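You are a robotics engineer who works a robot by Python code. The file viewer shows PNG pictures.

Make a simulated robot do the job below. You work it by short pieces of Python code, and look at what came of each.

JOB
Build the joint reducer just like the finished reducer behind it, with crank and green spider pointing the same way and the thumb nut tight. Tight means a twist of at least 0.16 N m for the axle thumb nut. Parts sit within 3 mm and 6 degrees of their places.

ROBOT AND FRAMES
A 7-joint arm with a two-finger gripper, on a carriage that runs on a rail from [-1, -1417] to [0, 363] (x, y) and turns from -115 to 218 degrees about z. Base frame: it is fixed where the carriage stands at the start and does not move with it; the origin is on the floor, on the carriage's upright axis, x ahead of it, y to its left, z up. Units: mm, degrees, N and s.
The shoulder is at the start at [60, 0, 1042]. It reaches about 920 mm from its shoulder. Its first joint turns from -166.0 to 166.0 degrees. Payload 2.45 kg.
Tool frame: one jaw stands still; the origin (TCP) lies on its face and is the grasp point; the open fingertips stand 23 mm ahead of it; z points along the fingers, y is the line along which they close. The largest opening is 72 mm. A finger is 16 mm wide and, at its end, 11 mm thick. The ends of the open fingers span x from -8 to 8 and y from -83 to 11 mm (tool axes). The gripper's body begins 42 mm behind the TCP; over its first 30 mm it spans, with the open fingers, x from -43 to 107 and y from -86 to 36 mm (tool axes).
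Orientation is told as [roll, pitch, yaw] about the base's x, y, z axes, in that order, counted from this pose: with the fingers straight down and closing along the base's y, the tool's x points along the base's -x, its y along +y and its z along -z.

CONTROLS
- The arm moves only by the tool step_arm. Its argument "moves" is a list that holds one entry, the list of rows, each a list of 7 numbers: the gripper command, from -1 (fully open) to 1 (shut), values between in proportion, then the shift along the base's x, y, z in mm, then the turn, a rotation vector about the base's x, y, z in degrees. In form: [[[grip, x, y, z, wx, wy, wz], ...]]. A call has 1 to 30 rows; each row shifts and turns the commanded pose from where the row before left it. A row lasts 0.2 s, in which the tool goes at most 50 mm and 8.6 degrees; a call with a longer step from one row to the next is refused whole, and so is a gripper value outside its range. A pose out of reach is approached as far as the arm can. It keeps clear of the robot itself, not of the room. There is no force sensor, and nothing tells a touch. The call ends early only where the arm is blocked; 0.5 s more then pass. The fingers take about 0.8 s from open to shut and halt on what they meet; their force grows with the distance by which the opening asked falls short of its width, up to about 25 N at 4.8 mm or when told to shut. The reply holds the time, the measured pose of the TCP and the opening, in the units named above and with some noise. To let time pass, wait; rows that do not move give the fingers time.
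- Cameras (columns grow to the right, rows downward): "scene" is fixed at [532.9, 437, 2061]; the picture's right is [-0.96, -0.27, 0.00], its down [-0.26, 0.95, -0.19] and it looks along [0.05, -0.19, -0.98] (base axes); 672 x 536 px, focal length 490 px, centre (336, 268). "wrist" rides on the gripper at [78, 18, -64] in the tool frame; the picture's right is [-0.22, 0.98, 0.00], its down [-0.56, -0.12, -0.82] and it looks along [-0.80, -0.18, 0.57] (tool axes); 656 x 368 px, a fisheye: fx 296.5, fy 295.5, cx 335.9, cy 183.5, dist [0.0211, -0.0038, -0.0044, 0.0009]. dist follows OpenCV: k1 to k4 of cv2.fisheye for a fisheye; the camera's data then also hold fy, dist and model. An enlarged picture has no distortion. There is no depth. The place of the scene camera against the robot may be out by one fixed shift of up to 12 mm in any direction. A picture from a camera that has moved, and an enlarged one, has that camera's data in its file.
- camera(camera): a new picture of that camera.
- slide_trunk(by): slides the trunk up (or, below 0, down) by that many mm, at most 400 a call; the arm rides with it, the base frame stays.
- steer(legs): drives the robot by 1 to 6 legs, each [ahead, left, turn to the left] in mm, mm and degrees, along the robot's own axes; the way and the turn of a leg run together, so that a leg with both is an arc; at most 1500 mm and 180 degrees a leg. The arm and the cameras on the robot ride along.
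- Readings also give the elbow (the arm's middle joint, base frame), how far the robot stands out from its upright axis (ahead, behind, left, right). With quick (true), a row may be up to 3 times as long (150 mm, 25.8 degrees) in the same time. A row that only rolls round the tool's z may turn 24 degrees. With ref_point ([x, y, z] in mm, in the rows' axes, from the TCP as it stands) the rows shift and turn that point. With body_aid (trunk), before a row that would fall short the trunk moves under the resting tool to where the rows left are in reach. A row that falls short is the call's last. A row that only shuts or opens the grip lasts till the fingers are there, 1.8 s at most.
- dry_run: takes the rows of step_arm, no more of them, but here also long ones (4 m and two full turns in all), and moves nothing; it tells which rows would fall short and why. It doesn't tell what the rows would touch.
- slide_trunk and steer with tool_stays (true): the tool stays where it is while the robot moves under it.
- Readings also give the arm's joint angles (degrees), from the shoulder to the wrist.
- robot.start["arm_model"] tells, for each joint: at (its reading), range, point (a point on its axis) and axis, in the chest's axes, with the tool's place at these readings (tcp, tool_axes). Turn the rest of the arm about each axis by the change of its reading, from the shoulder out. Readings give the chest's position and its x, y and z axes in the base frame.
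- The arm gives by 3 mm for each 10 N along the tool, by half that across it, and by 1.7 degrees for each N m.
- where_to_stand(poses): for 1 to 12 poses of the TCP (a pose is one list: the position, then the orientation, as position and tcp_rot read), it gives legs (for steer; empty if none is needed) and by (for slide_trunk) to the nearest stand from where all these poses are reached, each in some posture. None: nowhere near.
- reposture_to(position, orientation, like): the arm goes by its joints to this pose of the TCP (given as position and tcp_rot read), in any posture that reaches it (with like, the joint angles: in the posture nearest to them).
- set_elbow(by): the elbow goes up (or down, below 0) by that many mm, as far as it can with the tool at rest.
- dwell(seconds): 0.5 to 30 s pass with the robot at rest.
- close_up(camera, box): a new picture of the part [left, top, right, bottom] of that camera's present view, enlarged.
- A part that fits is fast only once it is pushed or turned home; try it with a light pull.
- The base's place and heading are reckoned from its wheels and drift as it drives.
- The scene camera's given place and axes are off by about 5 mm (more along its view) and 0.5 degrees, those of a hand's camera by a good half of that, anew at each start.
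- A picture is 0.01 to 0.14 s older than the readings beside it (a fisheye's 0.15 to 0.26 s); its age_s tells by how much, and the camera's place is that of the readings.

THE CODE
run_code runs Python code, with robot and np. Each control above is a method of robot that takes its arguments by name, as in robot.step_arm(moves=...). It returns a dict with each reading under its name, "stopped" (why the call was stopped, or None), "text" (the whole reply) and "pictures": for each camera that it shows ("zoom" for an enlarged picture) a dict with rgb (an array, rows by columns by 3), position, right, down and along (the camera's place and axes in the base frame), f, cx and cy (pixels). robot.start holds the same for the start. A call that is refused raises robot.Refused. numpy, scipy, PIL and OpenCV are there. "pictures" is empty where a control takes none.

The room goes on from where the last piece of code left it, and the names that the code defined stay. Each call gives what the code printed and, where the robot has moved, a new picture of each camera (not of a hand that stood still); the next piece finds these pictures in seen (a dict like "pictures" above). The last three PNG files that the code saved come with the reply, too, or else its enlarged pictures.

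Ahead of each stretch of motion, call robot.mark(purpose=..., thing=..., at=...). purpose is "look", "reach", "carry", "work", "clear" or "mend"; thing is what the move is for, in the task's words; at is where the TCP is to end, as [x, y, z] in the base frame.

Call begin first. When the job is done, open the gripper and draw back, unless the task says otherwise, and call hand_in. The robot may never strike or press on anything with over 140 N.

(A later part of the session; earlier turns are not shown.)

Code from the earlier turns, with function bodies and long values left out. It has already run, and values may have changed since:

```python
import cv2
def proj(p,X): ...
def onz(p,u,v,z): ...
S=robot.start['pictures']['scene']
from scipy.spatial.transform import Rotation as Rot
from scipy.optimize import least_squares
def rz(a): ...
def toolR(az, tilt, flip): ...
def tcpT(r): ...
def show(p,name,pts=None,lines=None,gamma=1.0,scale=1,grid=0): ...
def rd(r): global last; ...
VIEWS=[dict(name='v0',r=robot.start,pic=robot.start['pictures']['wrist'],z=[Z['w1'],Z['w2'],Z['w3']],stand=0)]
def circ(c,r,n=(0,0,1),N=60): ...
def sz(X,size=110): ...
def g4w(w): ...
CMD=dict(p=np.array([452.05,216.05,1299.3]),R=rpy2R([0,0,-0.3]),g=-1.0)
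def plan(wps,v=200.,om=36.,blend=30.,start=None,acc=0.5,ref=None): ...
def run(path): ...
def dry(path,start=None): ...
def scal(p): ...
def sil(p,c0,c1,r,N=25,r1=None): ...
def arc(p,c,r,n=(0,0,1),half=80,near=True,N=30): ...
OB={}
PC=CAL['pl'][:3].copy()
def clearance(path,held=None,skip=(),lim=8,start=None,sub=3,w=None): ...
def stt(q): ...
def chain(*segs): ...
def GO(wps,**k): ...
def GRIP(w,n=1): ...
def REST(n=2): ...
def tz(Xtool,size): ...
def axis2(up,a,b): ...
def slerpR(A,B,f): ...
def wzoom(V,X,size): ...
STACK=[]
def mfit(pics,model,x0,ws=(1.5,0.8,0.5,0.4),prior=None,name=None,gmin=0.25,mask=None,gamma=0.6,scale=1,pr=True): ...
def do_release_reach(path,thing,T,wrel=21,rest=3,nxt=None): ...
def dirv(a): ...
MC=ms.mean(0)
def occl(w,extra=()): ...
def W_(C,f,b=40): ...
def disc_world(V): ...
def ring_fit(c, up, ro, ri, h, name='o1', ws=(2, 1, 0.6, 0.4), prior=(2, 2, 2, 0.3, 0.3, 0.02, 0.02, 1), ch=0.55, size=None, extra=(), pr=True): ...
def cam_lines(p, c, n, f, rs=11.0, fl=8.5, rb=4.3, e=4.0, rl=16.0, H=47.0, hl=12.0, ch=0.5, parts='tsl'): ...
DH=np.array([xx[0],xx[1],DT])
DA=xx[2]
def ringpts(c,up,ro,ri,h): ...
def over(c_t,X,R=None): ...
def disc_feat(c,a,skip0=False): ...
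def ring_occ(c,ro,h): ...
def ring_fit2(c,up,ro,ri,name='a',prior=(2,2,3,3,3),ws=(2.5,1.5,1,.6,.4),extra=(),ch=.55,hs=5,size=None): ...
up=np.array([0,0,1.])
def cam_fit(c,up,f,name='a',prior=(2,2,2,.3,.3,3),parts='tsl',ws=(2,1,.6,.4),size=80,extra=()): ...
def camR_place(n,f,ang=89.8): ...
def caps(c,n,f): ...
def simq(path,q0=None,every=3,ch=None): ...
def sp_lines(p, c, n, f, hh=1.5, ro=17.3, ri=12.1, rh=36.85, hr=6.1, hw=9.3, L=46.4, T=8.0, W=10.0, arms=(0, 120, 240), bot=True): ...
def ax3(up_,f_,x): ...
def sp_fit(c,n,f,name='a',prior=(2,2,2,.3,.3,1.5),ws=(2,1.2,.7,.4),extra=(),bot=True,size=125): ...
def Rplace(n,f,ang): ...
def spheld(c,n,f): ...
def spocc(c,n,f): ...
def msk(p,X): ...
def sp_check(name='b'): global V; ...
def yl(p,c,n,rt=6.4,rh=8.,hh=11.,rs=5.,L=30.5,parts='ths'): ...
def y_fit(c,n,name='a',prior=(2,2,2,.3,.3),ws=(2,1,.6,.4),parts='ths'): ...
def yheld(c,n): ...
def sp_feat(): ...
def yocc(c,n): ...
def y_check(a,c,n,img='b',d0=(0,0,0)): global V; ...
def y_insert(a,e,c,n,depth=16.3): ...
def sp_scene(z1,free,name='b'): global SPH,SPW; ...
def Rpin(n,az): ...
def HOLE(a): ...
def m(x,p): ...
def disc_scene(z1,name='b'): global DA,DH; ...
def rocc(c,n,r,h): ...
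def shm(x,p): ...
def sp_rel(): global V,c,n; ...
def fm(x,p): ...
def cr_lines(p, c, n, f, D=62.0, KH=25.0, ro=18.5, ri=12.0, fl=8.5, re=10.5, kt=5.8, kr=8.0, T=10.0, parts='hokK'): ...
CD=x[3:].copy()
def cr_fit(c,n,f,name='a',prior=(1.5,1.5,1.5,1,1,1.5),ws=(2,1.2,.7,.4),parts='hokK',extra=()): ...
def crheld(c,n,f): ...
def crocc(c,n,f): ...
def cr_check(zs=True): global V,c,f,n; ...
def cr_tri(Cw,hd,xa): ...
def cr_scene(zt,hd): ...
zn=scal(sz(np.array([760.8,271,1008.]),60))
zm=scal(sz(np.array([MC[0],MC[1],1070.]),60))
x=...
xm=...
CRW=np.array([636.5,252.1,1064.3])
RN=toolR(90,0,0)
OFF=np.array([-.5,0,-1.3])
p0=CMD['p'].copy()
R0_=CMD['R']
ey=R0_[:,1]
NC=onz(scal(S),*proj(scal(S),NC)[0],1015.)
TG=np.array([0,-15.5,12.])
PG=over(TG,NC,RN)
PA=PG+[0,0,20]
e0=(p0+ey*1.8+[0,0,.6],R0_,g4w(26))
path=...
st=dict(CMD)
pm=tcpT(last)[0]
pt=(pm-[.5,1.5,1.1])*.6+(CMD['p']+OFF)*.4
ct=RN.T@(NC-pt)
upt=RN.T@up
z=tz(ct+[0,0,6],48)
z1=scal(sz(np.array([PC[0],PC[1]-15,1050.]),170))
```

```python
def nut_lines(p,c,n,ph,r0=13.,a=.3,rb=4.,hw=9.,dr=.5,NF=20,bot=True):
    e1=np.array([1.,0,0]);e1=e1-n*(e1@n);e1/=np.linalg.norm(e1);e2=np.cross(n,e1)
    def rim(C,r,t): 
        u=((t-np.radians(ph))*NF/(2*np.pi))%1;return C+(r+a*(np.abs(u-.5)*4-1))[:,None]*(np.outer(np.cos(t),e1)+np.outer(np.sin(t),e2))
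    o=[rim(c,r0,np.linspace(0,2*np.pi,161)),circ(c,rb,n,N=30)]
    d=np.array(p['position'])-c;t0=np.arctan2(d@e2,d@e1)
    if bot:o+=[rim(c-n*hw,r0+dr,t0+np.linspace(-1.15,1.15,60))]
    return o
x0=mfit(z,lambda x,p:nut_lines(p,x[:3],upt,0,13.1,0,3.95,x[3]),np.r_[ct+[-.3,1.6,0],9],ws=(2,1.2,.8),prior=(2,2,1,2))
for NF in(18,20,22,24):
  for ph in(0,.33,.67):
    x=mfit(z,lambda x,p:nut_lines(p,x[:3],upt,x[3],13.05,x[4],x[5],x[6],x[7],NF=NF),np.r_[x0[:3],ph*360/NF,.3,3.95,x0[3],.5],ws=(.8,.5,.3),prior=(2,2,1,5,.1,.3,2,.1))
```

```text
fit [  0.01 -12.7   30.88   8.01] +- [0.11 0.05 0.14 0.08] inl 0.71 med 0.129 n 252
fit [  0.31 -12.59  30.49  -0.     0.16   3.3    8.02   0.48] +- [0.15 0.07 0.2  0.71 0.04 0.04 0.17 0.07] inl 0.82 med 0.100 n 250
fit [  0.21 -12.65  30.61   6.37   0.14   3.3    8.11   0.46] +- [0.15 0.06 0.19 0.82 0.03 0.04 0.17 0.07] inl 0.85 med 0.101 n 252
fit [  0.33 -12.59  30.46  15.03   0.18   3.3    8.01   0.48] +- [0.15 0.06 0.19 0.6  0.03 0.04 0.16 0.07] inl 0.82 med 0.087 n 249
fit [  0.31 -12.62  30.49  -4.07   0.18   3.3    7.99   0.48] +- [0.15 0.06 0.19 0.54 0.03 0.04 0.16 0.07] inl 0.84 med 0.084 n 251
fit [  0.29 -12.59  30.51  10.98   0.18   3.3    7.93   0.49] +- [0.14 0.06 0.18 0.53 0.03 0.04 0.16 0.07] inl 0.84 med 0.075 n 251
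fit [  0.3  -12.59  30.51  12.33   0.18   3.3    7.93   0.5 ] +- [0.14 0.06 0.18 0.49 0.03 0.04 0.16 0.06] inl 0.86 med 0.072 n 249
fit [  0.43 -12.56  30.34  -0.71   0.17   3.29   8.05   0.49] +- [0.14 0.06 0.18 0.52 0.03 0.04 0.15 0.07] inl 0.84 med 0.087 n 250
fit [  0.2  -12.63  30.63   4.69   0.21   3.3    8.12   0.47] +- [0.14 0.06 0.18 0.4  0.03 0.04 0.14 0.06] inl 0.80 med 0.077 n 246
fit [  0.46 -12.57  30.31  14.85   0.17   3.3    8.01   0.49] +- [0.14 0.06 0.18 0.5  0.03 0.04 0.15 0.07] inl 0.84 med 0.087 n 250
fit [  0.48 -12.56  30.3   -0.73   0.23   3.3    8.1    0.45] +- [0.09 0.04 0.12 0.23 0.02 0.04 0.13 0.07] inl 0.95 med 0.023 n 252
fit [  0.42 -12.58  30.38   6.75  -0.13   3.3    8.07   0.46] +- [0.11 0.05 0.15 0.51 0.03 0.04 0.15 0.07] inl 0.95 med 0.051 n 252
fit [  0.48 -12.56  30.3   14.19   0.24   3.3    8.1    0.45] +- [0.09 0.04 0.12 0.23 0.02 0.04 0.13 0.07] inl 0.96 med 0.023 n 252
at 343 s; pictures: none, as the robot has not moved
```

```python
def nut_fit(c,n,ph,name='a',prior=(1.5,1.5,1.5,1,1,8),ws=(1.2,.8,.5,.3),multi=True,pr=True):
    z=tz(c-n*4,46);best=None
    def m(x,p): return nut_lines(p,x[:3],axis2(n,x[3],x[4]),x[5],13.05,.25,3.3,8.1,.45,NF=24)
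    mk=occl(last['width'])
    x=mfit(z,lambda x,p:nut_lines(p,x[:3],axis2(n,x[3],x[4]),0,13.1,0,3.3,8.1,.45),np.r_[c,0,0],ws=ws[:2],prior=prior[:5],mask=mk,pr=False)
    # phase by the edge strength along the fluted rims
    g=cv2.GaussianBlur(z['rgb'].astype(np.float32),(0,0),1.5);G=np.sqrt((cv2.Sobel(g,cv2.CV_32F,1,0)**2+cv2.Sobel(g,cv2.CV_32F,0,1)**2).sum(2))
    sc=[]
    for q in np.arange(0,15,.5):
        L=m(np.r_[x,q],z);X=np.vstack([L[0],L[2]]);ok=~mk(z,X) if not sc else ok;uv=proj(z,X)[ok]-.5
        sc.append(np.sqrt(cv2.remap(G,uv[:,0].astype(np.float32)[None],uv[:,1].astype(np.float32)[None],cv2.INTER_LINEAR)).mean())
    q=np.argmax(sc)*.5
    x=mfit(z,m,np.r_[x,q],ws=ws[2:],prior=prior,name=name,gamma=.55,mask=mk,pr=pr)
    return x[:3],axis2(n,x[3],x[4]),x[5]%15
c=x[:3].copy()
d=c-np.array([0,-15.6,12.]);PG=CMD['p']+RN@d;print(PG-CMD['p'])
robot.mark(purpose='reach',thing='blue thumb nut',at=[float(v) for v in PG])
run(chain(GO([(np.r_[PG[:2],PG[2]+15.5],RN,36,2),(PG,RN,36)],v=45),REST(1),GRIP(0),REST(1)))
c,n,ph=nut_fit(np.array([0,-13.7,12.]),upt,0);print(c,n,ph)
```

```text
[ -3.04  -0.48 -18.3 ]
t 344.4 pos [744.5, 271.0, 1030.8] rot [-0.1, 0.1, 89.9] w 25.0 q [10.0, 59.2, 8.1, 48.7, -32.3, 85.9, -119.0] chest [0.5, 360.2, 1098.2] stop None
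   rows 8 meas-cmd [1.91 0.26 0.8 ] [-0.1 -0.1 -0.1]
fit [  0.18 -12.15  12.05  -0.24   0.27   0.43] +- [0.18 0.08 0.2  0.2  0.26 0.31] inl 0.97 med 0.035 n 180
[  0.18 -12.15  12.05] [-0. -0. -1.] 0.4298498785157238
at 344 s; pictures: scene, wrist, a.png
```

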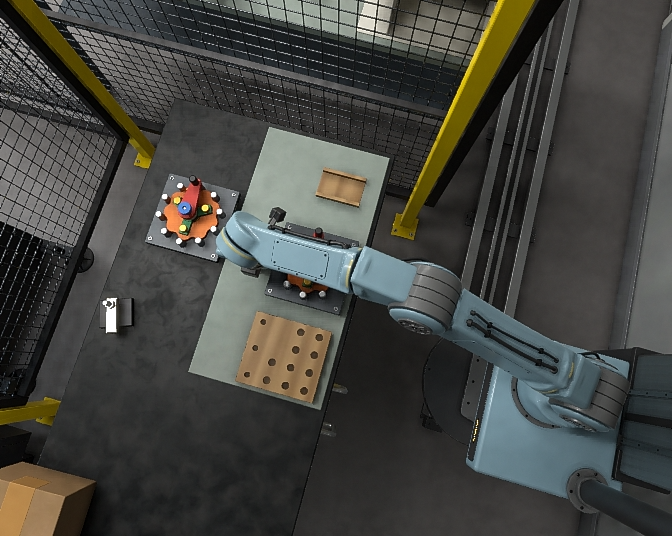

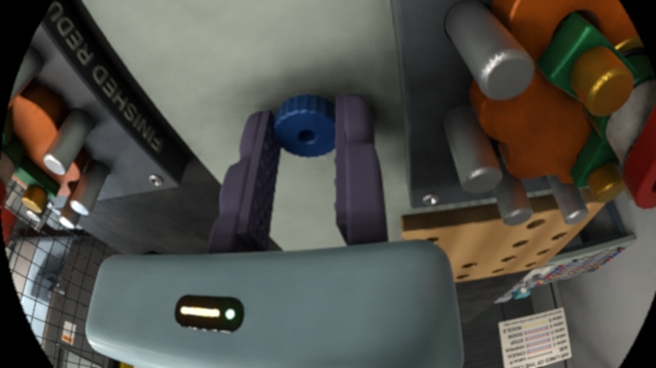

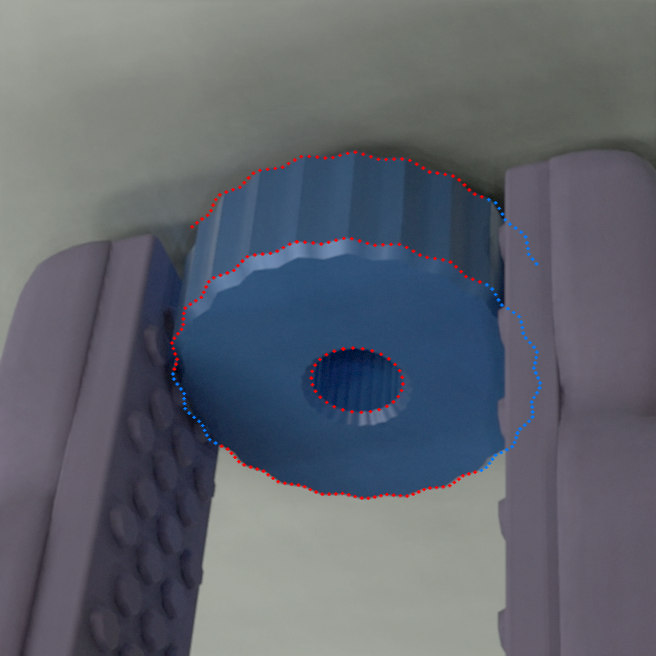

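```python
best=[]
for q in(0,5,10):
    xq=mfit(zn,lambda x,p:nut_lines(p,np.array([x[0],x[1],1014.5]),up,x[2],x[3],.25,x[4],NF=24,bot=False),[NC[0],NC[1],q,13.5,3.9],ws=(.7,.5,.3),prior=(1,1,5,.5,.5),name='b')
def nut_fit(c,n,name='a',prior=(1.5,1.5,1.5,1,1,8),ws=(1.2,.8,.5,.3),pr=True,RO=13.5):
    # c: centre of the rim, 0.55 below the top face
    z=tz(c-n*4,46)
    def m(x,p,a=.26): return nut_lines(p,x[:3],axis2(n,x[3],x[4]),x[5],RO,a,3.4,8.6,0,NF=24)
    mk=occl(last['width'])
    x=mfit(z,lambda x,p:m(np.r_[x,0],p,0),np.r_[c,0,0],ws=ws[:2],prior=prior[:5],mask=mk,pr=False)
    g=cv2.GaussianBlur(z['rgb'].astype(np.float32),(0,0),1.5);G=np.sqrt((cv2.Sobel(g,cv2.CV_32F,1,0)**2+cv2.Sobel(g,cv2.CV_32F,0,1)**2).sum(2))
    sc=[]
    for q in np.arange(0,15,.5):
        L=m(np.r_[x,q],z);X=np.vstack([L[0],L[2]]);ok=~mk(z,X) if not sc else ok;uv=proj(z,X)[ok]-.5
        sc.append(np.sqrt(cv2.remap(G,uv[:,0].astype(np.float32)[None],uv[:,1].astype(np.float32)[None],cv2.INTER_LINEAR)).mean())
    q=np.argmax(sc)*.5
    x=mfit(z,m,np.r_[x,q],ws=ws[2:],prior=prior,name=name,gamma=.55,mask=mk,pr=pr)
    return x[:3],axis2(n,x[3],x[4]),x[5]%15
c,n,ph=nut_fit(np.array([-2.4,-13.2,14.6]),upt);print(c,n,ph)
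```

```text
fit [760.7  271.17  -0.58  13.14   3.83] +- [0.03 0.03 0.3  0.02 0.05] inl 0.81 med 0.071 n 189
fit [760.7  271.17  -0.5   13.14   3.83] +- [0.03 0.03 0.3  0.02 0.05] inl 0.82 med 0.072 n 190
fit [760.7  271.18  14.17  13.14   3.83] +- [0.03 0.03 0.3  0.02 0.05] inl 0.81 med 0.068 n 189
fit [ -1.26 -12.64  13.53  -1.26   0.38   0.43] +- [0.18 0.09 0.21 0.2  0.31 0.34] inl 0.98 med 0.052 n 170
[ -1.26 -12.64  13.53] [-0.02 -0.01 -1.  ] 0.43086782813425456
at 344 s; pictures: b.png, a.png
```

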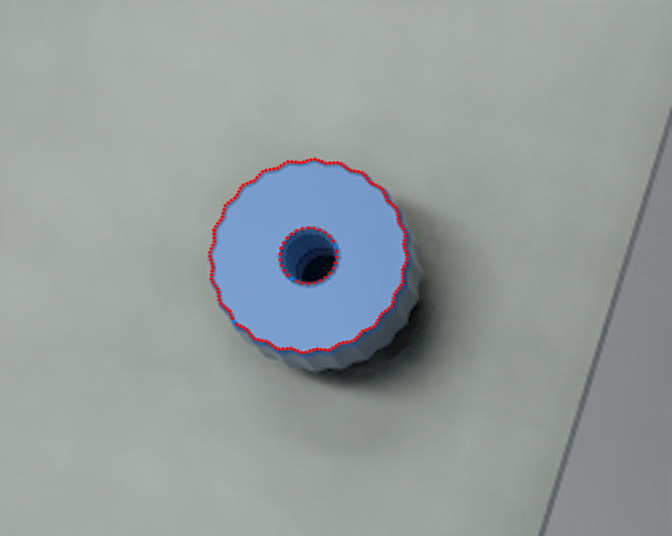

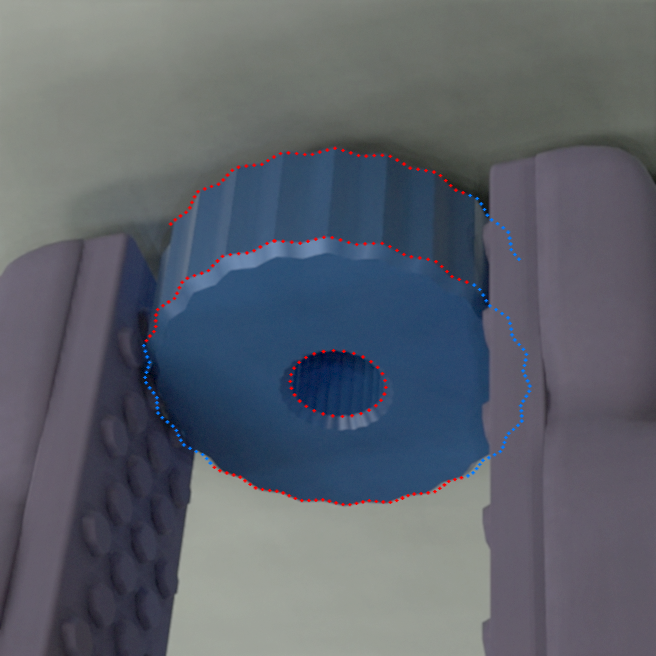

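```python
z=tz(c-upt*4,46);mk=occl(last['width'])
x=mfit(z,lambda x,p:nut_lines(p,x[:3],upt,x[3],13.5,.26,x[4],x[5],0,NF=24),[-2.3,-13.1,14.5,.4,3.4,8.5],ws=(.8,.5,.3),prior=(2,2,2,3,.3,1),name='a',gamma=.55,mask=mk)
V=locate6(img='b',held=[('c',x[:2],14,x[2]-1,x[2]+15)],extra=dict(**disc_feat(DH,DA,True)),skip=('dh0','dh1','dh2'),ws=(3,2,1,.6,.4),rp=.15,d0=(0,-1.5,0))
print('nut rim centre in the world',V['p']+V['R']@x[:3],'was',NC)
```

```text
fit [ -2.74 -13.26  15.06   0.32   3.36   9.18] +- [0.14 0.07 0.15 0.26 0.04 0.06] inl 0.99 med 0.016 n 169
fit [ 1.68 -0.37 -0.27  0.11  0.   -0.01] +- [0.05 0.06 0.09 0.05 0.05 0.02] inl 0.85 med 0.084 n 263
    ['h18', 'h54', 'h90', 'h342', 's2', 'd0', 'd5'] true-cmd [ 1.75 -2.23 -1.05] read-true [-0.81  1.81  1.69]
nut rim centre in the world [ 757.64  271.24 1013.92] was [ 760.63  271.22 1015.  ]
at 344 s; pictures: a.png, b.png
```

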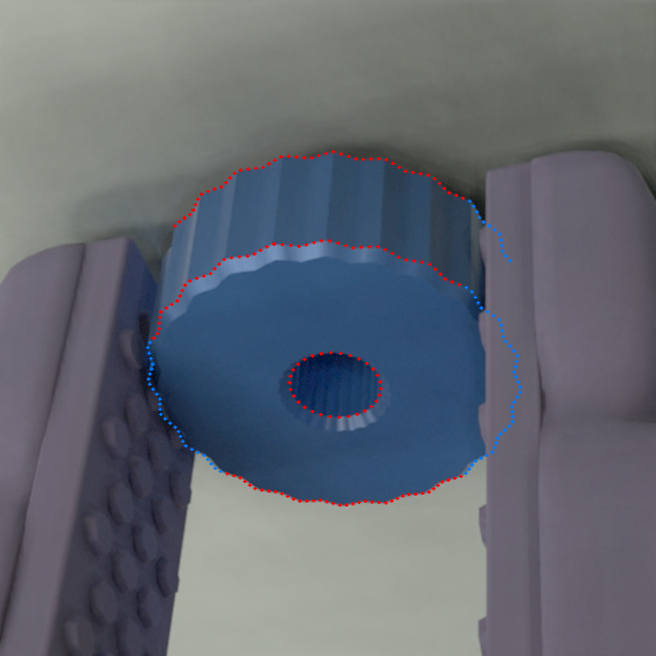

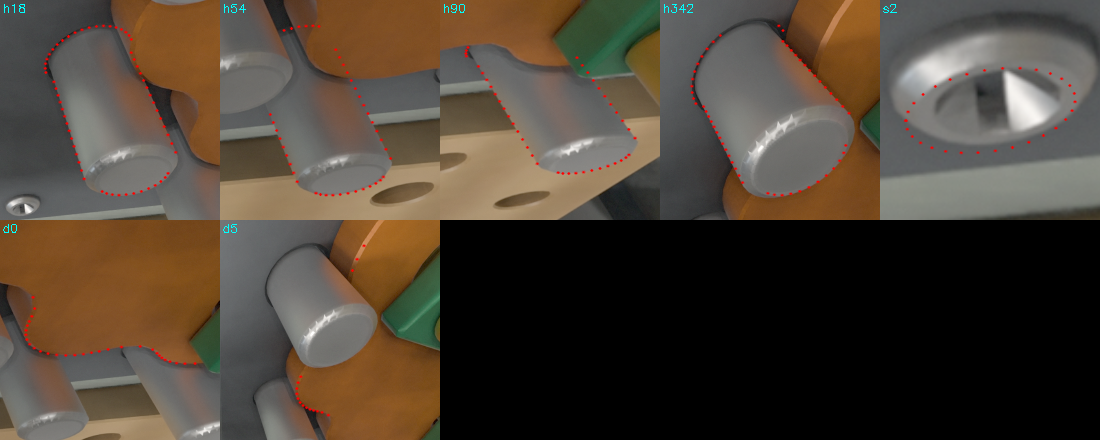

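```python
cn=x[:3].copy()
def nut_fit(c,n,name='a',prior=(1.5,1.5,1.5,1,1,8),ws=(1.2,.8,.5,.3),pr=True):
    z=tz(c-n*4,46)
    def m(x,p,a=.26): return nut_lines(p,x[:3],axis2(n,x[3],x[4]),x[5],13.5,a,3.36,9.18,0,NF=24)
    mk=occl(last['width'])
    x=mfit(z,lambda x,p:m(np.r_[x,0],p,0),np.r_[c,0,0],ws=ws[:-2],prior=prior[:5],mask=mk,pr=False)
    g=cv2.GaussianBlur(z['rgb'].astype(np.float32),(0,0),1.5);G=np.sqrt((cv2.Sobel(g,cv2.CV_32F,1,0)**2+cv2.Sobel(g,cv2.CV_32F,0,1)**2).sum(2))
    sc=[]
    for q in np.arange(0,15,.5):
        L=m(np.r_[x,q],z);X=np.vstack([L[0],L[2]]);ok=~mk(z,X) if not sc else ok;uv=proj(z,X)[ok]-.5
        sc.append(np.sqrt(cv2.remap(G,uv[:,0].astype(np.float32)[None],uv[:,1].astype(np.float32)[None],cv2.INTER_LINEAR)).mean())
    q=np.argmax(sc)*.5
    x=mfit(z,m,np.r_[x,q],ws=ws[-2:],prior=prior,name=name,gamma=.55,mask=mk,pr=pr)
    return x[:3],axis2(n,x[3],x[4]),x[5]%15
rows=[];seen_t=set()
for Vv in VIEWS[::-1]:
    if 'p' not in Vv or 'R' not in Vv or 'r' not in Vv: continue
    t=Vv['r']['t']
    if t in seen_t: continue
    seen_t.add(t);pr_,Rr=tcpT(Vv['r']);az=np.degrees(np.arctan2(-Rr[0,1],Rr[1,1]));tl=np.degrees(np.arccos(-Rr[2,2]))
    rows.append((t,az,tl,*(pr_-Vv['p']),*Vv['p'],Rr))
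A=np.array([r[:9] for r in rows]);print(len(A));print(A[::-1].round(1))
grp=np.where(A[:,0]<242,0,np.where(A[:,0]<278,1,2))
M=[];y=[]
for r,g_ in zip(rows,grp):
    for k in range(2):
        v=np.zeros(8);v[2*g_+k]=1;v[6:]=r[9][k,:2];M.append(v);y.append(r[3+k])
sol=least_squares(lambda s:np.array(M)@s-np.array(y),np.zeros(8),loss='soft_l1',f_scale=.6);print(sol.x,np.std(sol.fun),np.sqrt(np.diag(np.linalg.inv(np.array(M).T@np.array(M))))*.6)
```

```text
76
[[   4.3   -0.3    0.     1.2    0.2   -0.1  450.9  216.  1299.2]
 [   7.2    0.1    0.1   -0.2    0.2    0.3  585.   289.4 1159.5]
 [   9.5    0.1    0.1   -0.7   -0.2    0.1  711.8  369.4 1072.9]
 [  11.7    0.1    0.1   -0.2    0.5    0.7  710.1  365.5 1046.3]
 [  14.4    0.1    0.1    0.9    0.6    1.3  633.7  192.  1067.5]
 [  15.5    0.1    0.1    0.4    0.9    1.   636.1  195.  1064.8]
 [  16.4    0.1    0.1    0.7    1.     1.1  636.4  194.  1064.5]
 [  18.1    0.1    0.1    2.1   -0.4    1.2  635.1  193.6 1052.2]
 [  21.8    0.    10.1   -0.3    0.3    0.6  767.6  357.7 1046. ]
 [  25.8    0.    10.1    1.3    0.5    1.2  632.6  325.5 1065.6]
 [  26.8    0.    10.1    1.1    0.5    1.2  632.8  325.5 1065.7]
 [  28.3    0.    10.1    1.1    0.5    1.1  632.8  325.5 1065.7]
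 [  29.2    0.    10.1    0.3   -0.5    2.8  634.3  324.9 1064.7]
 [  31.1    0.    10.1    0.3    0.1    0.6  635.2  324.3 1051.7]
 [  34.8    0.1   20.1   -0.5    0.     1.3  815.2  378.2 1045.1]
 [  38.8    0.1   20.1    0.1    0.8    1.8  694.4  237.2 1063.6]
 [  40.7    0.1   20.1    0.5    0.2    1.5  694.8  238.5 1049.7]
 [  44.7    0.1   19.8    1.2   -0.3    1.2  813.6  417.7 1046.8]
 [  49.2    0.1   19.8    0.4    0.7    1.5  692.3  279.1 1066.4]
 [  51.1    0.1   19.8    1.     0.6    2.5  693.   278.4 1051. ]
 [  55.4    8.2   20.2    1.     1.2    1.8  771.1  584.9 1044.7]
 [  61.4    0.2   20.2    1.     0.1    1.7  667.9  204.9 1065.9]
 [  63.3    0.2   20.2    0.6    1.1    1.6  669.   205.8 1052.4]
 [  68.2   10.1   29.9    0.8    0.1    0.5  821.7  567.  1038.3]
 [  73.5  -17.8   29.8    0.5   -0.3    2.2  668.4  314.7 1063.9]
 [  75.6  -17.9   29.9    0.2    0.4    2.8  669.2  313.9 1049.6]
 [  80.1   -0.2    0.2   -0.1    0.7    1.4  580.4  595.5 1040. ]
 [  85.5   -0.1    0.2   -0.2    1.1    0.2  597.1  205.4 1068.1]
 [  87.6   -0.2    0.4    0.3   -0.1    1.4  596.2  206.4 1051.9]
 [  92.5   89.2   25.1    1.1    1.3    0.6  616.8  542.7 1025.5]
 [  98.3  135.    64.7    1.5    0.4    1.4  554.1  239.7 1061.6]
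 [ 102.4  115.6   21.     0.4    1.1    0.9  595.5  419.3 1042.9]
 [ 114.7  141.9   68.5    1.8    0.9    0.7  553.3  239.3 1050. ]
 [ 116.6  141.9   68.5    1.3   -0.3    0.9  553.7  238.4 1038.4]
 [ 121.7   96.2   21.     0.3    0.6    1.6  613.3  615.9 1025.1]
 [ 133.7   82.1   20.7   -0.5    0.6    0.8  576.8  455.6 1044.5]
 [ 145.   139.1   68.8    1.4    1.1    0.9  555.1  279.3 1049.2]
 [ 146.9  139.3   68.9    0.3   -0.5   -0.3  555.   279.6 1037.4]
 [ 153.4   -0.6   32.1    0.9    0.8    1.4  851.1  527.9 1023.9]
 [ 168.4  128.    57.5    0.2    1.3    0.3  582.4  315.5 1052.5]
 [ 170.3  128.    57.5   -0.6    0.7    0.3  581.1  315.1 1040.5]
 [ 176.8  -16.2   11.1    0.5    0.9   -0.1  629.    -1.5 1037.2]
 [ 186.    20.2    0.4    0.7    0.3    2.1  642.   229.2 1074.7]
 [ 187.7   20.2    0.     0.9    1.4    1.   642.   228.8 1067.2]
 [ 189.8   20.2    0.1    1.4    0.1    1.8  642.2  228.8 1045. ]
 [ 193.9   15.1    0.2    0.1   -0.7    0.1  752.   443.3 1030.2]
 [ 202.4   15.1    0.2    0.5    0.     1.4  631.4  268.5 1060.5]
 [ 215.1   15.1    0.1    1.4    1.     2.3  630.2  267.6 1058.8]
 [ 216.4   15.1    0.1    1.2    0.3    0.5  630.4  267.7 1055.5]
 [ 218.5   15.2    0.1    0.8    1.1    2.7  629.8  267.3 1055. ]
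 [ 220.2   15.2    0.1    0.8    1.1    2.4  630.2  268.9 1068.1]
 [ 229.8   87.5    9.7    0.2    2.1    0.8  623.9  245.9 1127.9]
 [ 231.7   87.9    9.7    0.6    2.7    0.2  625.   247.8 1111.1]
 [ 233.8   88.     9.7   -0.1    1.9    2.2  624.2  248.7 1080.8]
 [ 235.4   88.     9.8   -0.1    3.3    1.8  624.4  248.5 1073.9]
 [ 237.1   87.9    9.8   -0.9    3.4    0.9  624.6  248.3 1066.6]
 [ 254.9   30.1    7.8    1.     1.2    2.2  605.4  246.6 1095.6]
 [ 256.2   30.8    7.9    1.     1.8    0.2  603.7  245.9 1093.7]
 [ 257.9   30.8    7.9    0.5    2.     1.6  603.7  245.3 1084.8]
 [ 260.2   30.8    7.9    1.8    2.3    1.4  603.5  244.3 1056.8]
 [ 269.7   55.2    0.     0.2    1.3    1.2  629.9  292.  1084.9]
 [ 271.8   55.2    0.    -1.8    1.7    1.2  628.3  293.  1065.5]
 [ 280.3   35.5   13.5    0.3    1.4    1.4  687.4  337.1 1093.8]
 [ 290.8   28.    27.4    1.4    1.5    2.   595.3  235.8 1081.4]
 [ 292.7   28.    27.4    1.4    1.8    2.3  595.6  236.8 1066.3]
 [ 303.6  -41.8   31.5    0.6   -0.8    3.1  669.8  244.3 1082.1]
 [ 305.5  -41.9   31.7    0.4   -0.3    1.7  668.8  243.5 1068.2]
 [ 306.6  -41.9   31.5    0.5   -0.1    0.8  668.3  243.7 1066.1]
 [ 317.7  -28.8   18.1    1.4    0.4    2.   639.2  270.2 1095.6]
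 [ 319.6  -28.8   18.1    0.3   -0.     0.9  638.8  268.1 1086.5]
 [ 321.7  -28.8   18.1    0.7   -0.1    1.4  639.1  267.7 1067.5]
 [ 332.8    2.6   10.1    0.6    1.6    2.1  636.5  196.  1106.6]
 [ 334.2    3.3   10.2    0.9    0.8    1.7  638.2  198.8 1102.9]
 [ 335.9    3.3   10.2    0.9    0.6    1.6  637.6  197.5 1097.4]
 [ 337.8    0.2   10.1   -0.2    1.4    1.8  635.8  198.3 1090.7]
 [ 344.4   89.9    0.1    0.2    2.5    1.9  744.3  268.5 1028.9]]
[-0.01  0.6  -0.06  1.4   0.11  0.95 -0.75 -0.2 ] 0.6802893227772241 [0.12 0.1  0.27 0.27 0.18 0.18 0.12 0.1 ]
at 344 s; pictures: none, as the robot has not moved
```

```python
OB.pop('nut',None)
nheld=np.vstack([circ(cn+[0,0,h],r_,N=24) for h,r_ in((-.5,13.7),(9.7,13.7),(14,7))])
AZ0=122.
RA=toolR(AZ0,0,0);OFF=np.array([-.3,-1.6,-1.3])
PF=over(cn,np.r_[PC[:2],1075.7+3+13.9],RA);print(PF)
p0=CMD['p'].copy()
path=chain(GO([(p0+[0,0,36],RN,0,20),(np.array([690,262,1108.]),slerpR(RN,RA,.65),0,30),(PF+[3,0,8],RA,0,4),(PF,RA,0)],v=65,acc=.6),REST(3))
clearance(path,held=nheld,w=26,lim=12);simq(path,every=5)
robot.mark(purpose='carry',thing='blue thumb nut',at=[float(v) for v in PF])
run(path)
c,n,ph=nut_fit(cn,upt)
CRF={'crk':(CRW,60,(lambda p:[circ(np.r_[PC[:2],1064.8],3.4,N=30)]),('axle','camin','crankin'))}
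def nocc(c): return [('c',c[:2],14.2,c[2]-1,c[2]+10),('c',c[:2],8,c[2],c[2]+14.5)]
V=locate6(img='b',held=nocc(c),extra=dict(**disc_feat(DH,DA,True)),skip=('s0','s1','s2','s3','dh0','dh1','dh2'),ws=(3,2,1,.6,.4),rp=.15)
print('nut rim',V['p']+V['R']@c,V['R']@n)
z=wzoom(V,np.r_[PC[:2],1075.],50);show(z,'c',gamma=.55,lines=[circ(np.r_[PC[:2],1064.8],4),circ(np.r_[PC[:2],1064.4],10.5)]+sil(z,np.r_[PC[:2],1065.],np.r_[PC[:2],1074.],3))
```

```text
[ 626.58  244.1  1108.96]
clear(20 rows): {'held-mat': (1.6, 0), 'held-axle': (4.1, 16), 'ffix-mat': (6.2, 0), 'fmov-mat': (6.2, 0), 'held-table': (7.2, 0), 'ffix-plate': (10.0, 0), 'ffix-table': (11.8, 0), 'fmov-table': (11.8, 0), 'ffix-axle': (11.8, 19)}
[[   0   10   59    8   49  -32   86 -119    0]
 [   5   12   54    9   52  -34   89 -127    0]
 [  10   17   44   14   67  -34   83 -141    0]
 [  15   21   37   16   80  -32   76 -147    0]
 [  19   21   37   16   80  -32   75 -147    0]]
t 348.5 pos [627.6, 245.7, 1109.9] rot [-0.1, 0.0, 121.9] w 25.0 q [21.1, 37.2, 16.6, 80.5, -32.0, 75.1, -146.2] chest [0.5, 360.2, 1098.2] stop None
   rows 20 meas-cmd [1.02 1.6  0.94] [ 0.05 -0.08 -0.1 ]
fit [ -2.64 -13.24  15.02  -0.13  -0.01   0.3 ] +- [0.13 0.07 0.16 0.16 0.24 0.27] inl 0.99 med 0.016 n 169
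fit [ 1.37 -1.79 -0.46  0.24 -0.26 -0.08] +- [0.09 0.06 0.06 0.04 0.05 0.02] inl 0.73 med 0.129 n 302
    ['h18', 'h54', 'h162', 'h198', 'h234', 'h342', 'q0', 'd0', 'd2', 'd5'] true-cmd [ 1.39 -1.99 -1.15] read-true [-0.75  3.48  1.98]
nut rim [ 637.93  251.42 1092.91] [-0.01 -0.    1.  ]
at 349 s; pictures: scene, wrist, a.png, b.png, c.png
```

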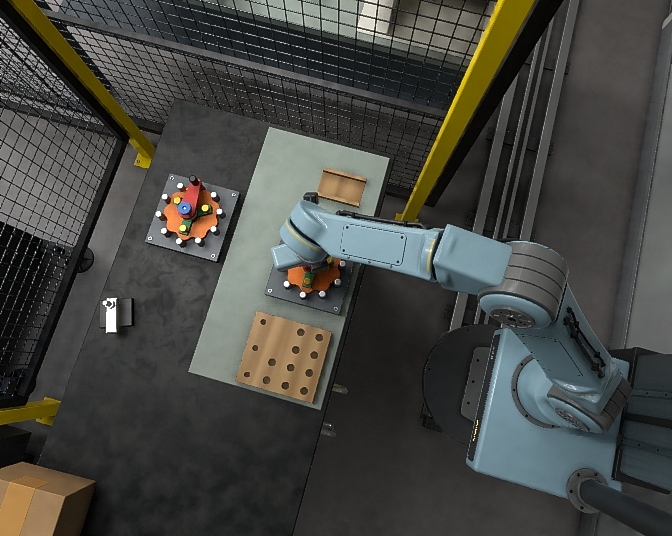

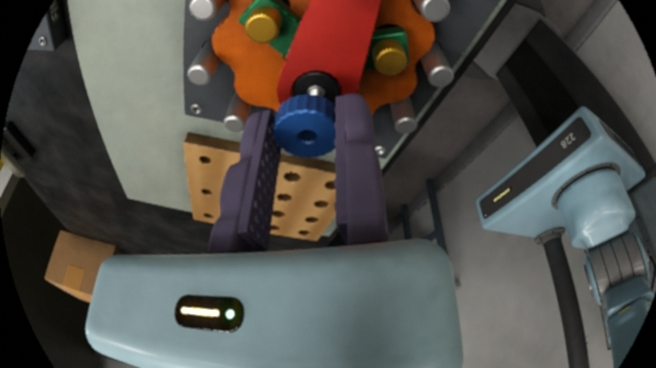

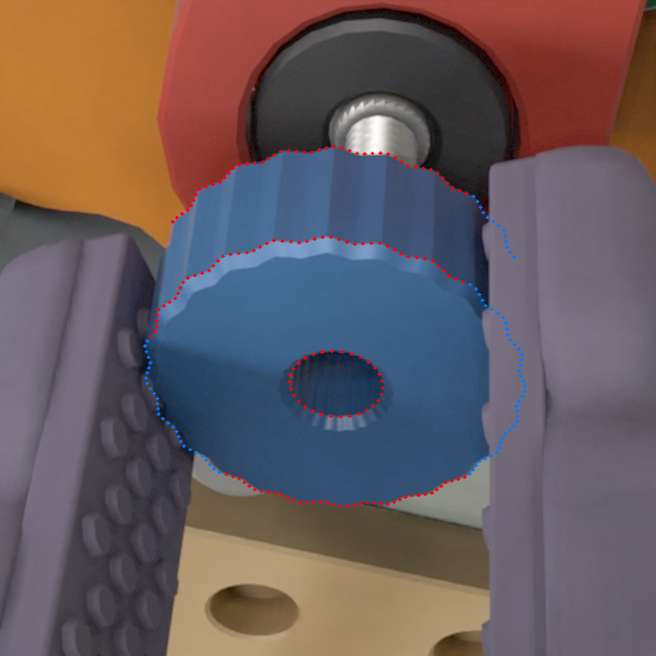

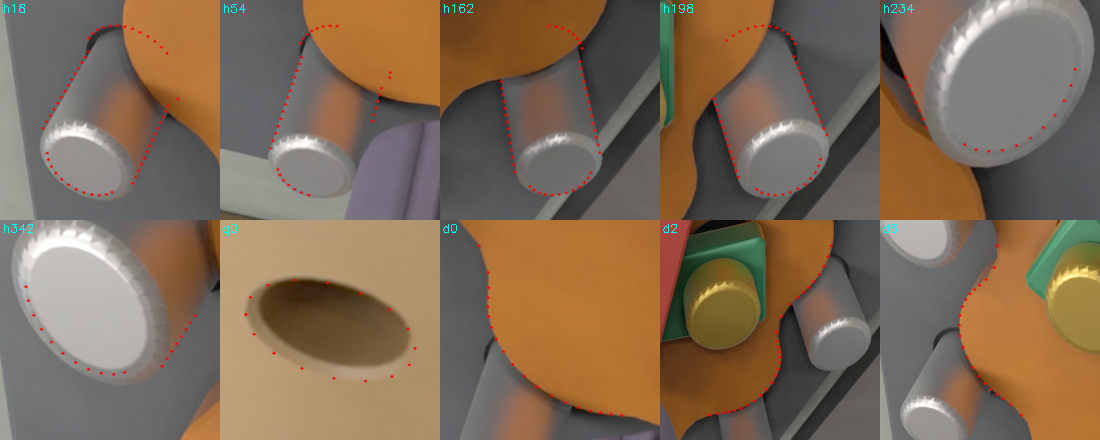

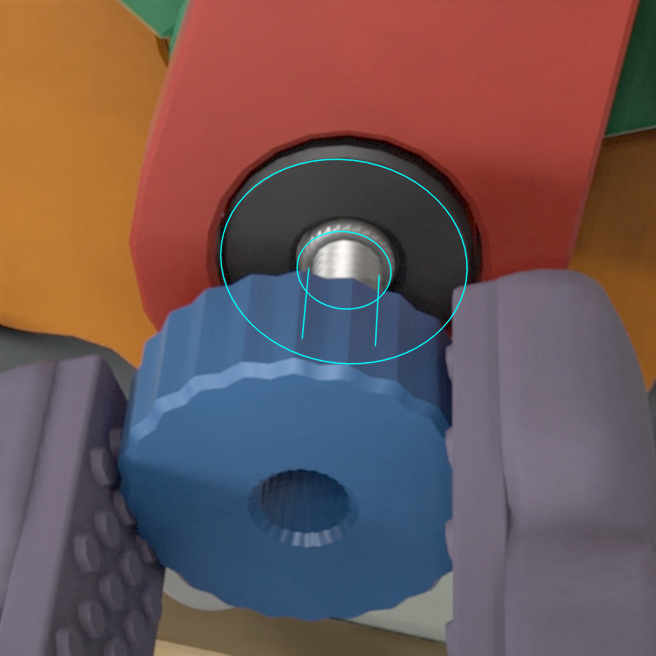

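```python
def nut_check(name='c',d0=(0,-1.3,0),fitnut=True):
    global c,n,ph,V
    if fitnut:c,n,ph=nut_fit(c,upt)
    az=np.degrees(np.arctan2(-CMD['R'][0,1],CMD['R'][1,1]))
    V=locate6(held=nocc(c),extra=dict(**disc_feat(DH,DA,True)),skip=('s0','s1','s2','s3','dh0','dh1','dh2'),ws=(3,2,1,.6,.4),rp=.12,d0=d0)
    N=V['p']+V['R']@c;print('nut rim',N,V['R']@n,'phase',ph)
    return N
def axle_fit(name='c'):
    z=wzoom(V,np.r_[PC[:2],1068.],36)
    def m(x,p):
        C=np.r_[PC[:2]+x,1064.4];return [arc(p,C,10.5,half=75,N=50),arc(p,C,4.85,half=70,N=24)]+sil(p,C+[0,0,1.3],C+[0,0,4],2.85,N=8)
    def mk(p,X):
        q=(X-V['p'])@V['R'];o=V['R'].T@(np.array(p['position'])-V['p']);return occl(last['width'],nocc(c))(dict(position=o),q)
    return mfit(z,m,[0,0],ws=(1,.6,.4,.3),prior=(1,1),name=name,gamma=.5,mask=mk,gmin=.15)
xa=axle_fit();N=V['p']+V['R']@c;e=N[:2]-PC[:2]-xa;print(e)
P=CMD['p']+np.r_[-e*.9,-2.2]
run(chain(GO([(P,RA,0)],v=14),REST(2)))
N=nut_check();xa=axle_fit();e=N[:2]-PC[:2]-xa;print(e)
```

```text
fit [-0.31 -0.17] +- [0.05 0.04] inl 0.88 med 0.059 n 72
[ 2.16 -0.27]
t 349.8 pos [627.1, 245.9, 1107.0] rot [-0.1, 0.0, 121.9] w 25.0 q [21.2, 37.1, 16.6, 81.1, -31.9, 74.5, -145.9] chest [0.5, 360.2, 1098.2] stop None
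   rows 6 meas-cmd [2.47 1.55 0.24] [ 0.05 -0.08 -0.1 ]
fit [ -2.58 -13.2   14.91  -0.16  -0.07   0.19] +- [0.13 0.07 0.15 0.16 0.24 0.26] inl 0.99 med 0.018 n 169
fit [ 1.46 -0.1  -0.15  0.09 -0.19 -0.01] +- [0.09 0.08 0.06 0.06 0.05 0.03] inl 0.65 med 0.126 n 307
    ['h18', 'h54', 'h162', 'h198', 'h234', 'h342', 'q0', 'd0', 'd2', 'd5'] true-cmd [ 2.39 -1.82 -0.93] read-true [0.06 2.88 1.56]
nut rim [ 636.93  251.73 1090.98] [-0.01 -0.    1.  ] phase 0.18759404333276333
fit [-0.18  0.02] +- [0.05 0.04] inl 0.90 med 0.056 n 72
[ 1.04 -0.14]
at 350 s; pictures: scene, wrist, a.png, c.png
```

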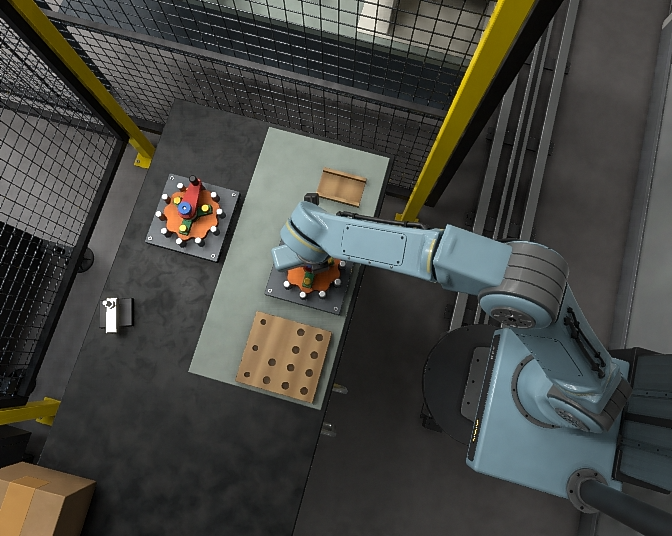

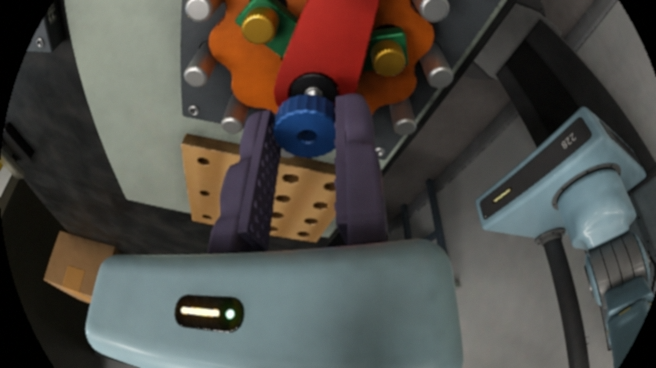

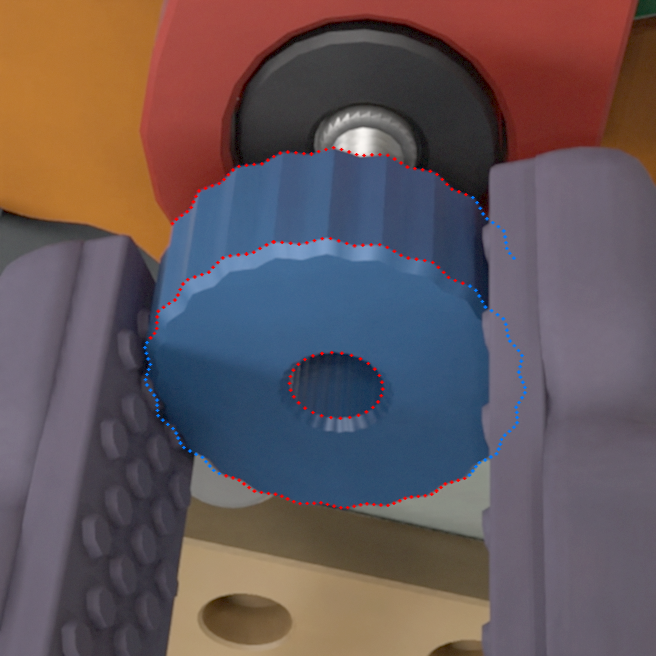

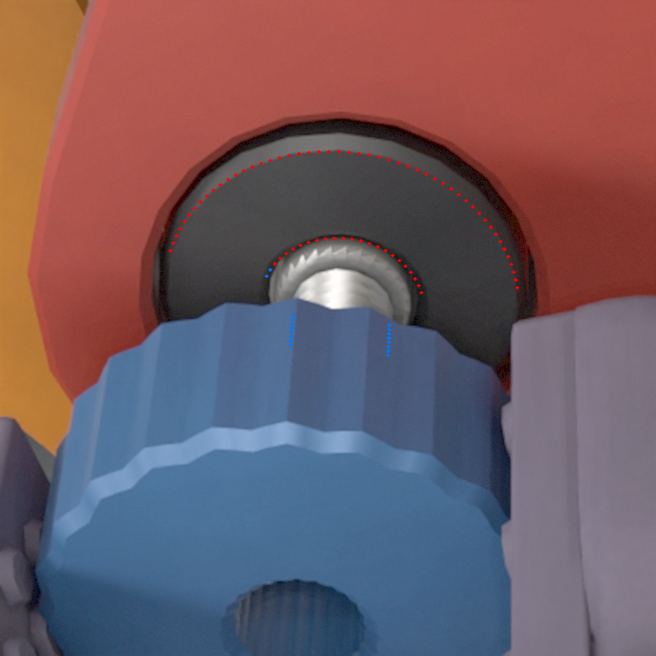

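```python
P=CMD['p']+np.r_[-e,0]
run(chain(GO([(P+[0,0,-.4],RA,0,.3),(P+[0,0,-5.],RA,0)],v=10),REST(2)))
N=nut_check(d0=(1,-1.3,0));xa=axle_fit();e=N[:2]-PC[:2]-xa;print(e)
```

```text
t 351.5 pos [624.5, 246.1, 1101.8] rot [-0.1, 0.0, 121.9] w 25.0 q [21.3, 37.3, 16.6, 81.8, -31.6, 73.4, -145.5] chest [0.5, 360.2, 1098.2] stop None
   rows 8 meas-cmd [0.91 1.62 0.04] [ 0.05 -0.08 -0.1 ]
fit [ -2.59 -13.21  14.96  -0.2    0.01   0.28] +- [0.13 0.06 0.15 0.16 0.24 0.26] inl 0.99 med 0.014 n 169
fit [ 0.48 -0.41 -0.27  0.09 -0.15 -0.06] +- [0.09 0.08 0.06 0.06 0.05 0.03] inl 0.67 med 0.144 n 308
    ['h18', 'h54', 'h162', 'h198', 'h234', 'h342', 'q0', 'd0', 'd2', 'd5'] true-cmd [ 2.12 -1.7  -1.43] read-true [-0.24  3.61  1.32]
nut rim [ 635.64  251.98 1085.43] [-0.01  0.    1.  ] phase 0.2848543301536913
fit [ 0.12 -1.07] +- [0.06 0.04] inl 1.00 med 0.039 n 46
[-0.56  1.2 ]
at 352 s; pictures: scene, wrist, a.png, c.png
```

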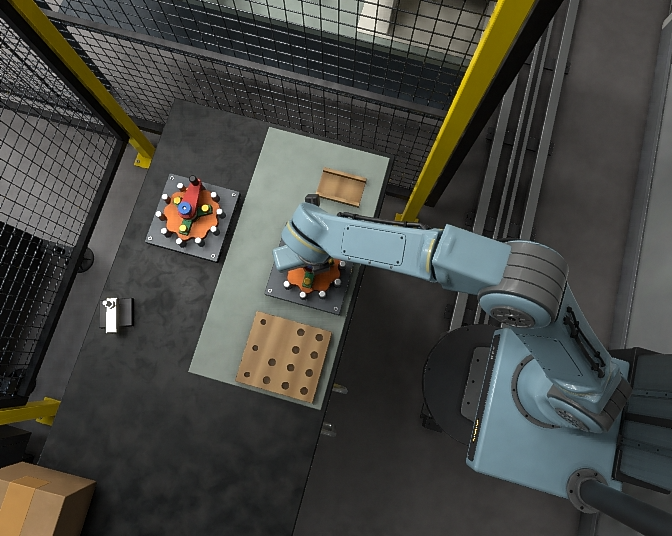

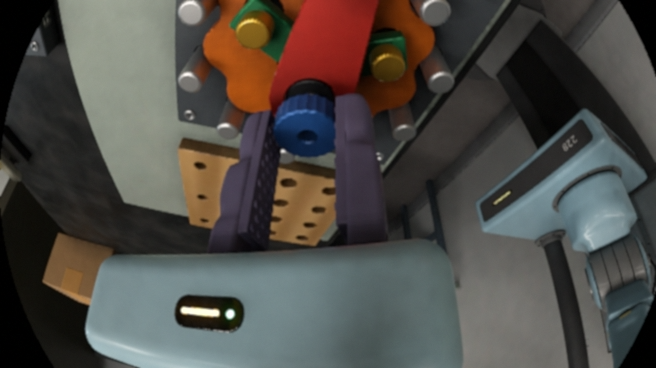

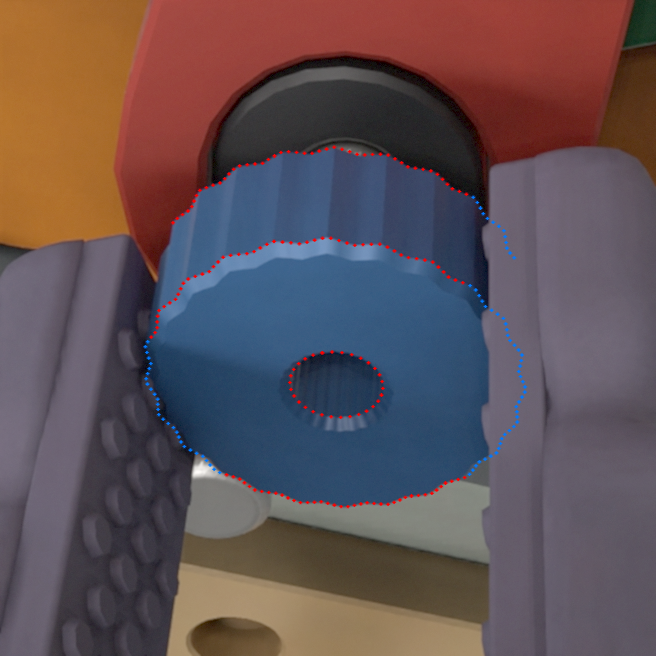

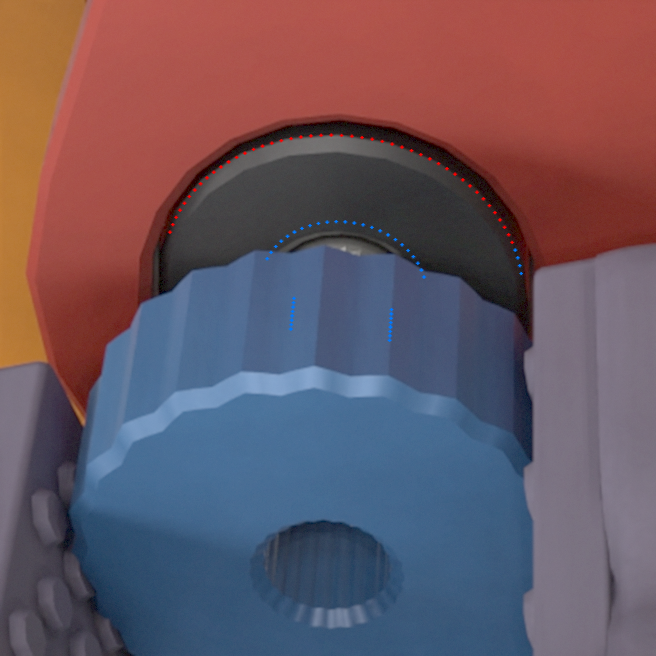

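```python
P=CMD['p']+[.15,0,-3.5]
run(chain(GO([(P,RA,0)],v=10),REST(2)))
N=nut_check(d0=(1,-1.5,0))
```

```text
t 353.0 pos [624.1, 244.8, 1100.1] rot [-0.1, 0.0, 121.9] w 25.0 q [21.3, 37.4, 16.6, 82.0, -31.6, 73.1, -145.3] chest [0.4, 360.2, 1098.2] stop None
   rows 7 meas-cmd [0.36 0.32 1.84] [ 0.05 -0.08 -0.1 ]
fit [ -2.43 -13.17  15.06   0.1    0.05   0.27] +- [0.12 0.06 0.15 0.16 0.24 0.26] inl 1.00 med 0.015 n 169
fit [ 1.    0.27  0.19  0.1  -0.18 -0.01] +- [0.08 0.08 0.06 0.06 0.05 0.03] inl 0.62 med 0.128 n 312
    ['h18', 'h54', 'h162', 'h198', 'h234', 'h342', 'q0', 'd0', 'd2', 'd5'] true-cmd [ 2.23 -2.06 -0.18] read-true [-1.16  2.3   1.65]
nut rim [ 635.94  251.48 1083.09] [-0. -0.  1.] phase 0.2672657999320287
at 353 s; pictures: scene, wrist, a.png
```

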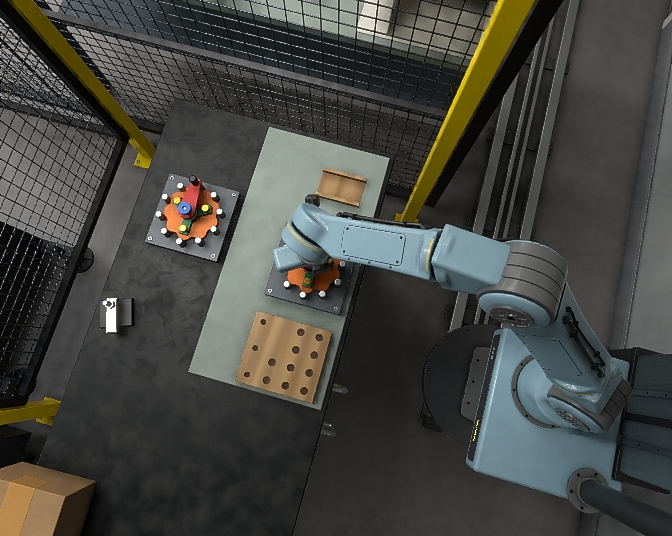

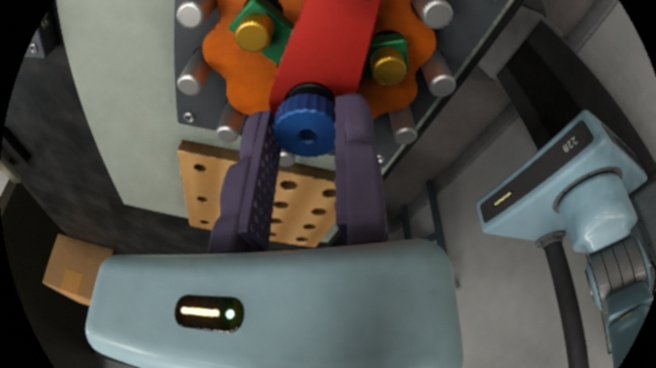

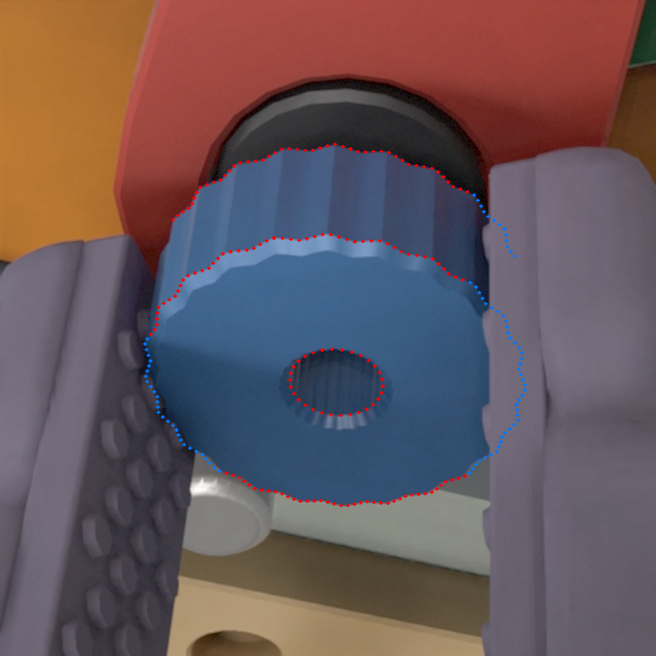

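```python
REF=np.array([-1.35,-12.7,0])
print(last["joints allow a turn about the tool's z of"])
def rollrows(total,step,g,dz=0.):
    # ramped roll about the nut's axis; total in degrees about +z
    n=int(np.ceil(abs(total)/step))+1;w=np.ones(n);w[0]=w[-1]=.5;w=w/w.sum()
    return [[float(g),0.,0.,float(dz*k),0.,0.,float(total*k)] for k in w]
for dz in(-.85,0):
    try:
        r=robot.dry_run(moves=[rollrows(-305,18,1,dz)],ref_point=[float(v) for v in CMD['R']@REF]);print(dz,r['text'][:400])
    except Exception as ex: print(dz,'refused',ex)
```

```text
[360.0, -40.0]
-0.85 every row is in reach
0 every row is in reach
at 353 s; pictures: scene, wrist
```

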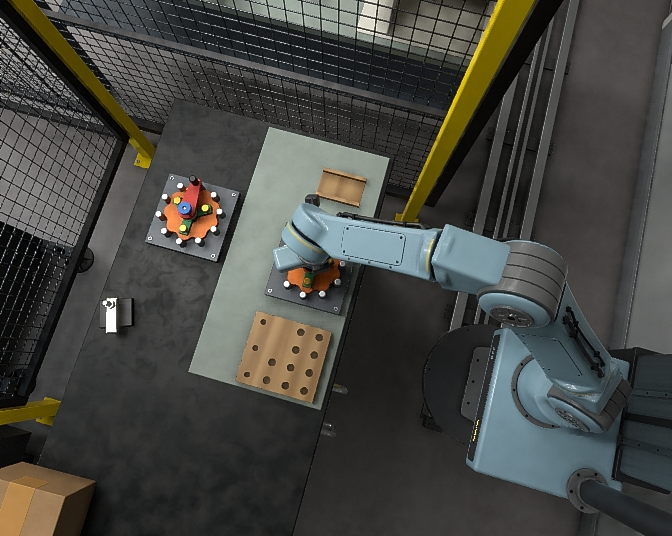

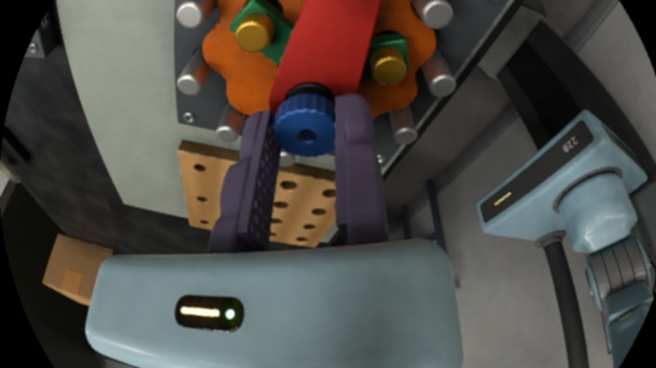

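```python
def roll(total,step,g,dz=0.,ref=None,rest=2):
    ref=REF if ref is None else np.array(ref,float)
    rows=rollrows(total,step,g,dz)+[[float(g),0,0,0,0,0,0]]*rest
    rp=CMD['R']@ref
    r=robot.step_arm(moves=[rows],ref_point=[float(v) for v in rp]);rd(r)
    C=CMD['p']+rp+[0,0,dz];Rn=rz(total)@CMD['R'];CMD.update(p=C-Rn@ref,R=Rn,g=g)
    p,R_=tcpT(r);er=np.degrees(Rot.from_matrix(R_@Rn.T).as_rotvec());print('   meas-cmd',p-CMD['p'],er)
    if r['stopped']:print(r['text']);raise RuntimeError('stopped')
    return er
robot.mark(purpose='work',thing='blue thumb nut',at=[float(v) for v in CMD['p']])
try: roll(-150,15,1,-.45)
except robot.Refused as ex:
    print('refused',ex)
if last['t']>353.5: N=nut_check(d0=(1,1,0))
```

```text
refused row 2 steps farther than a row can; nothing moved
at 353 s; pictures: scene, wrist
```

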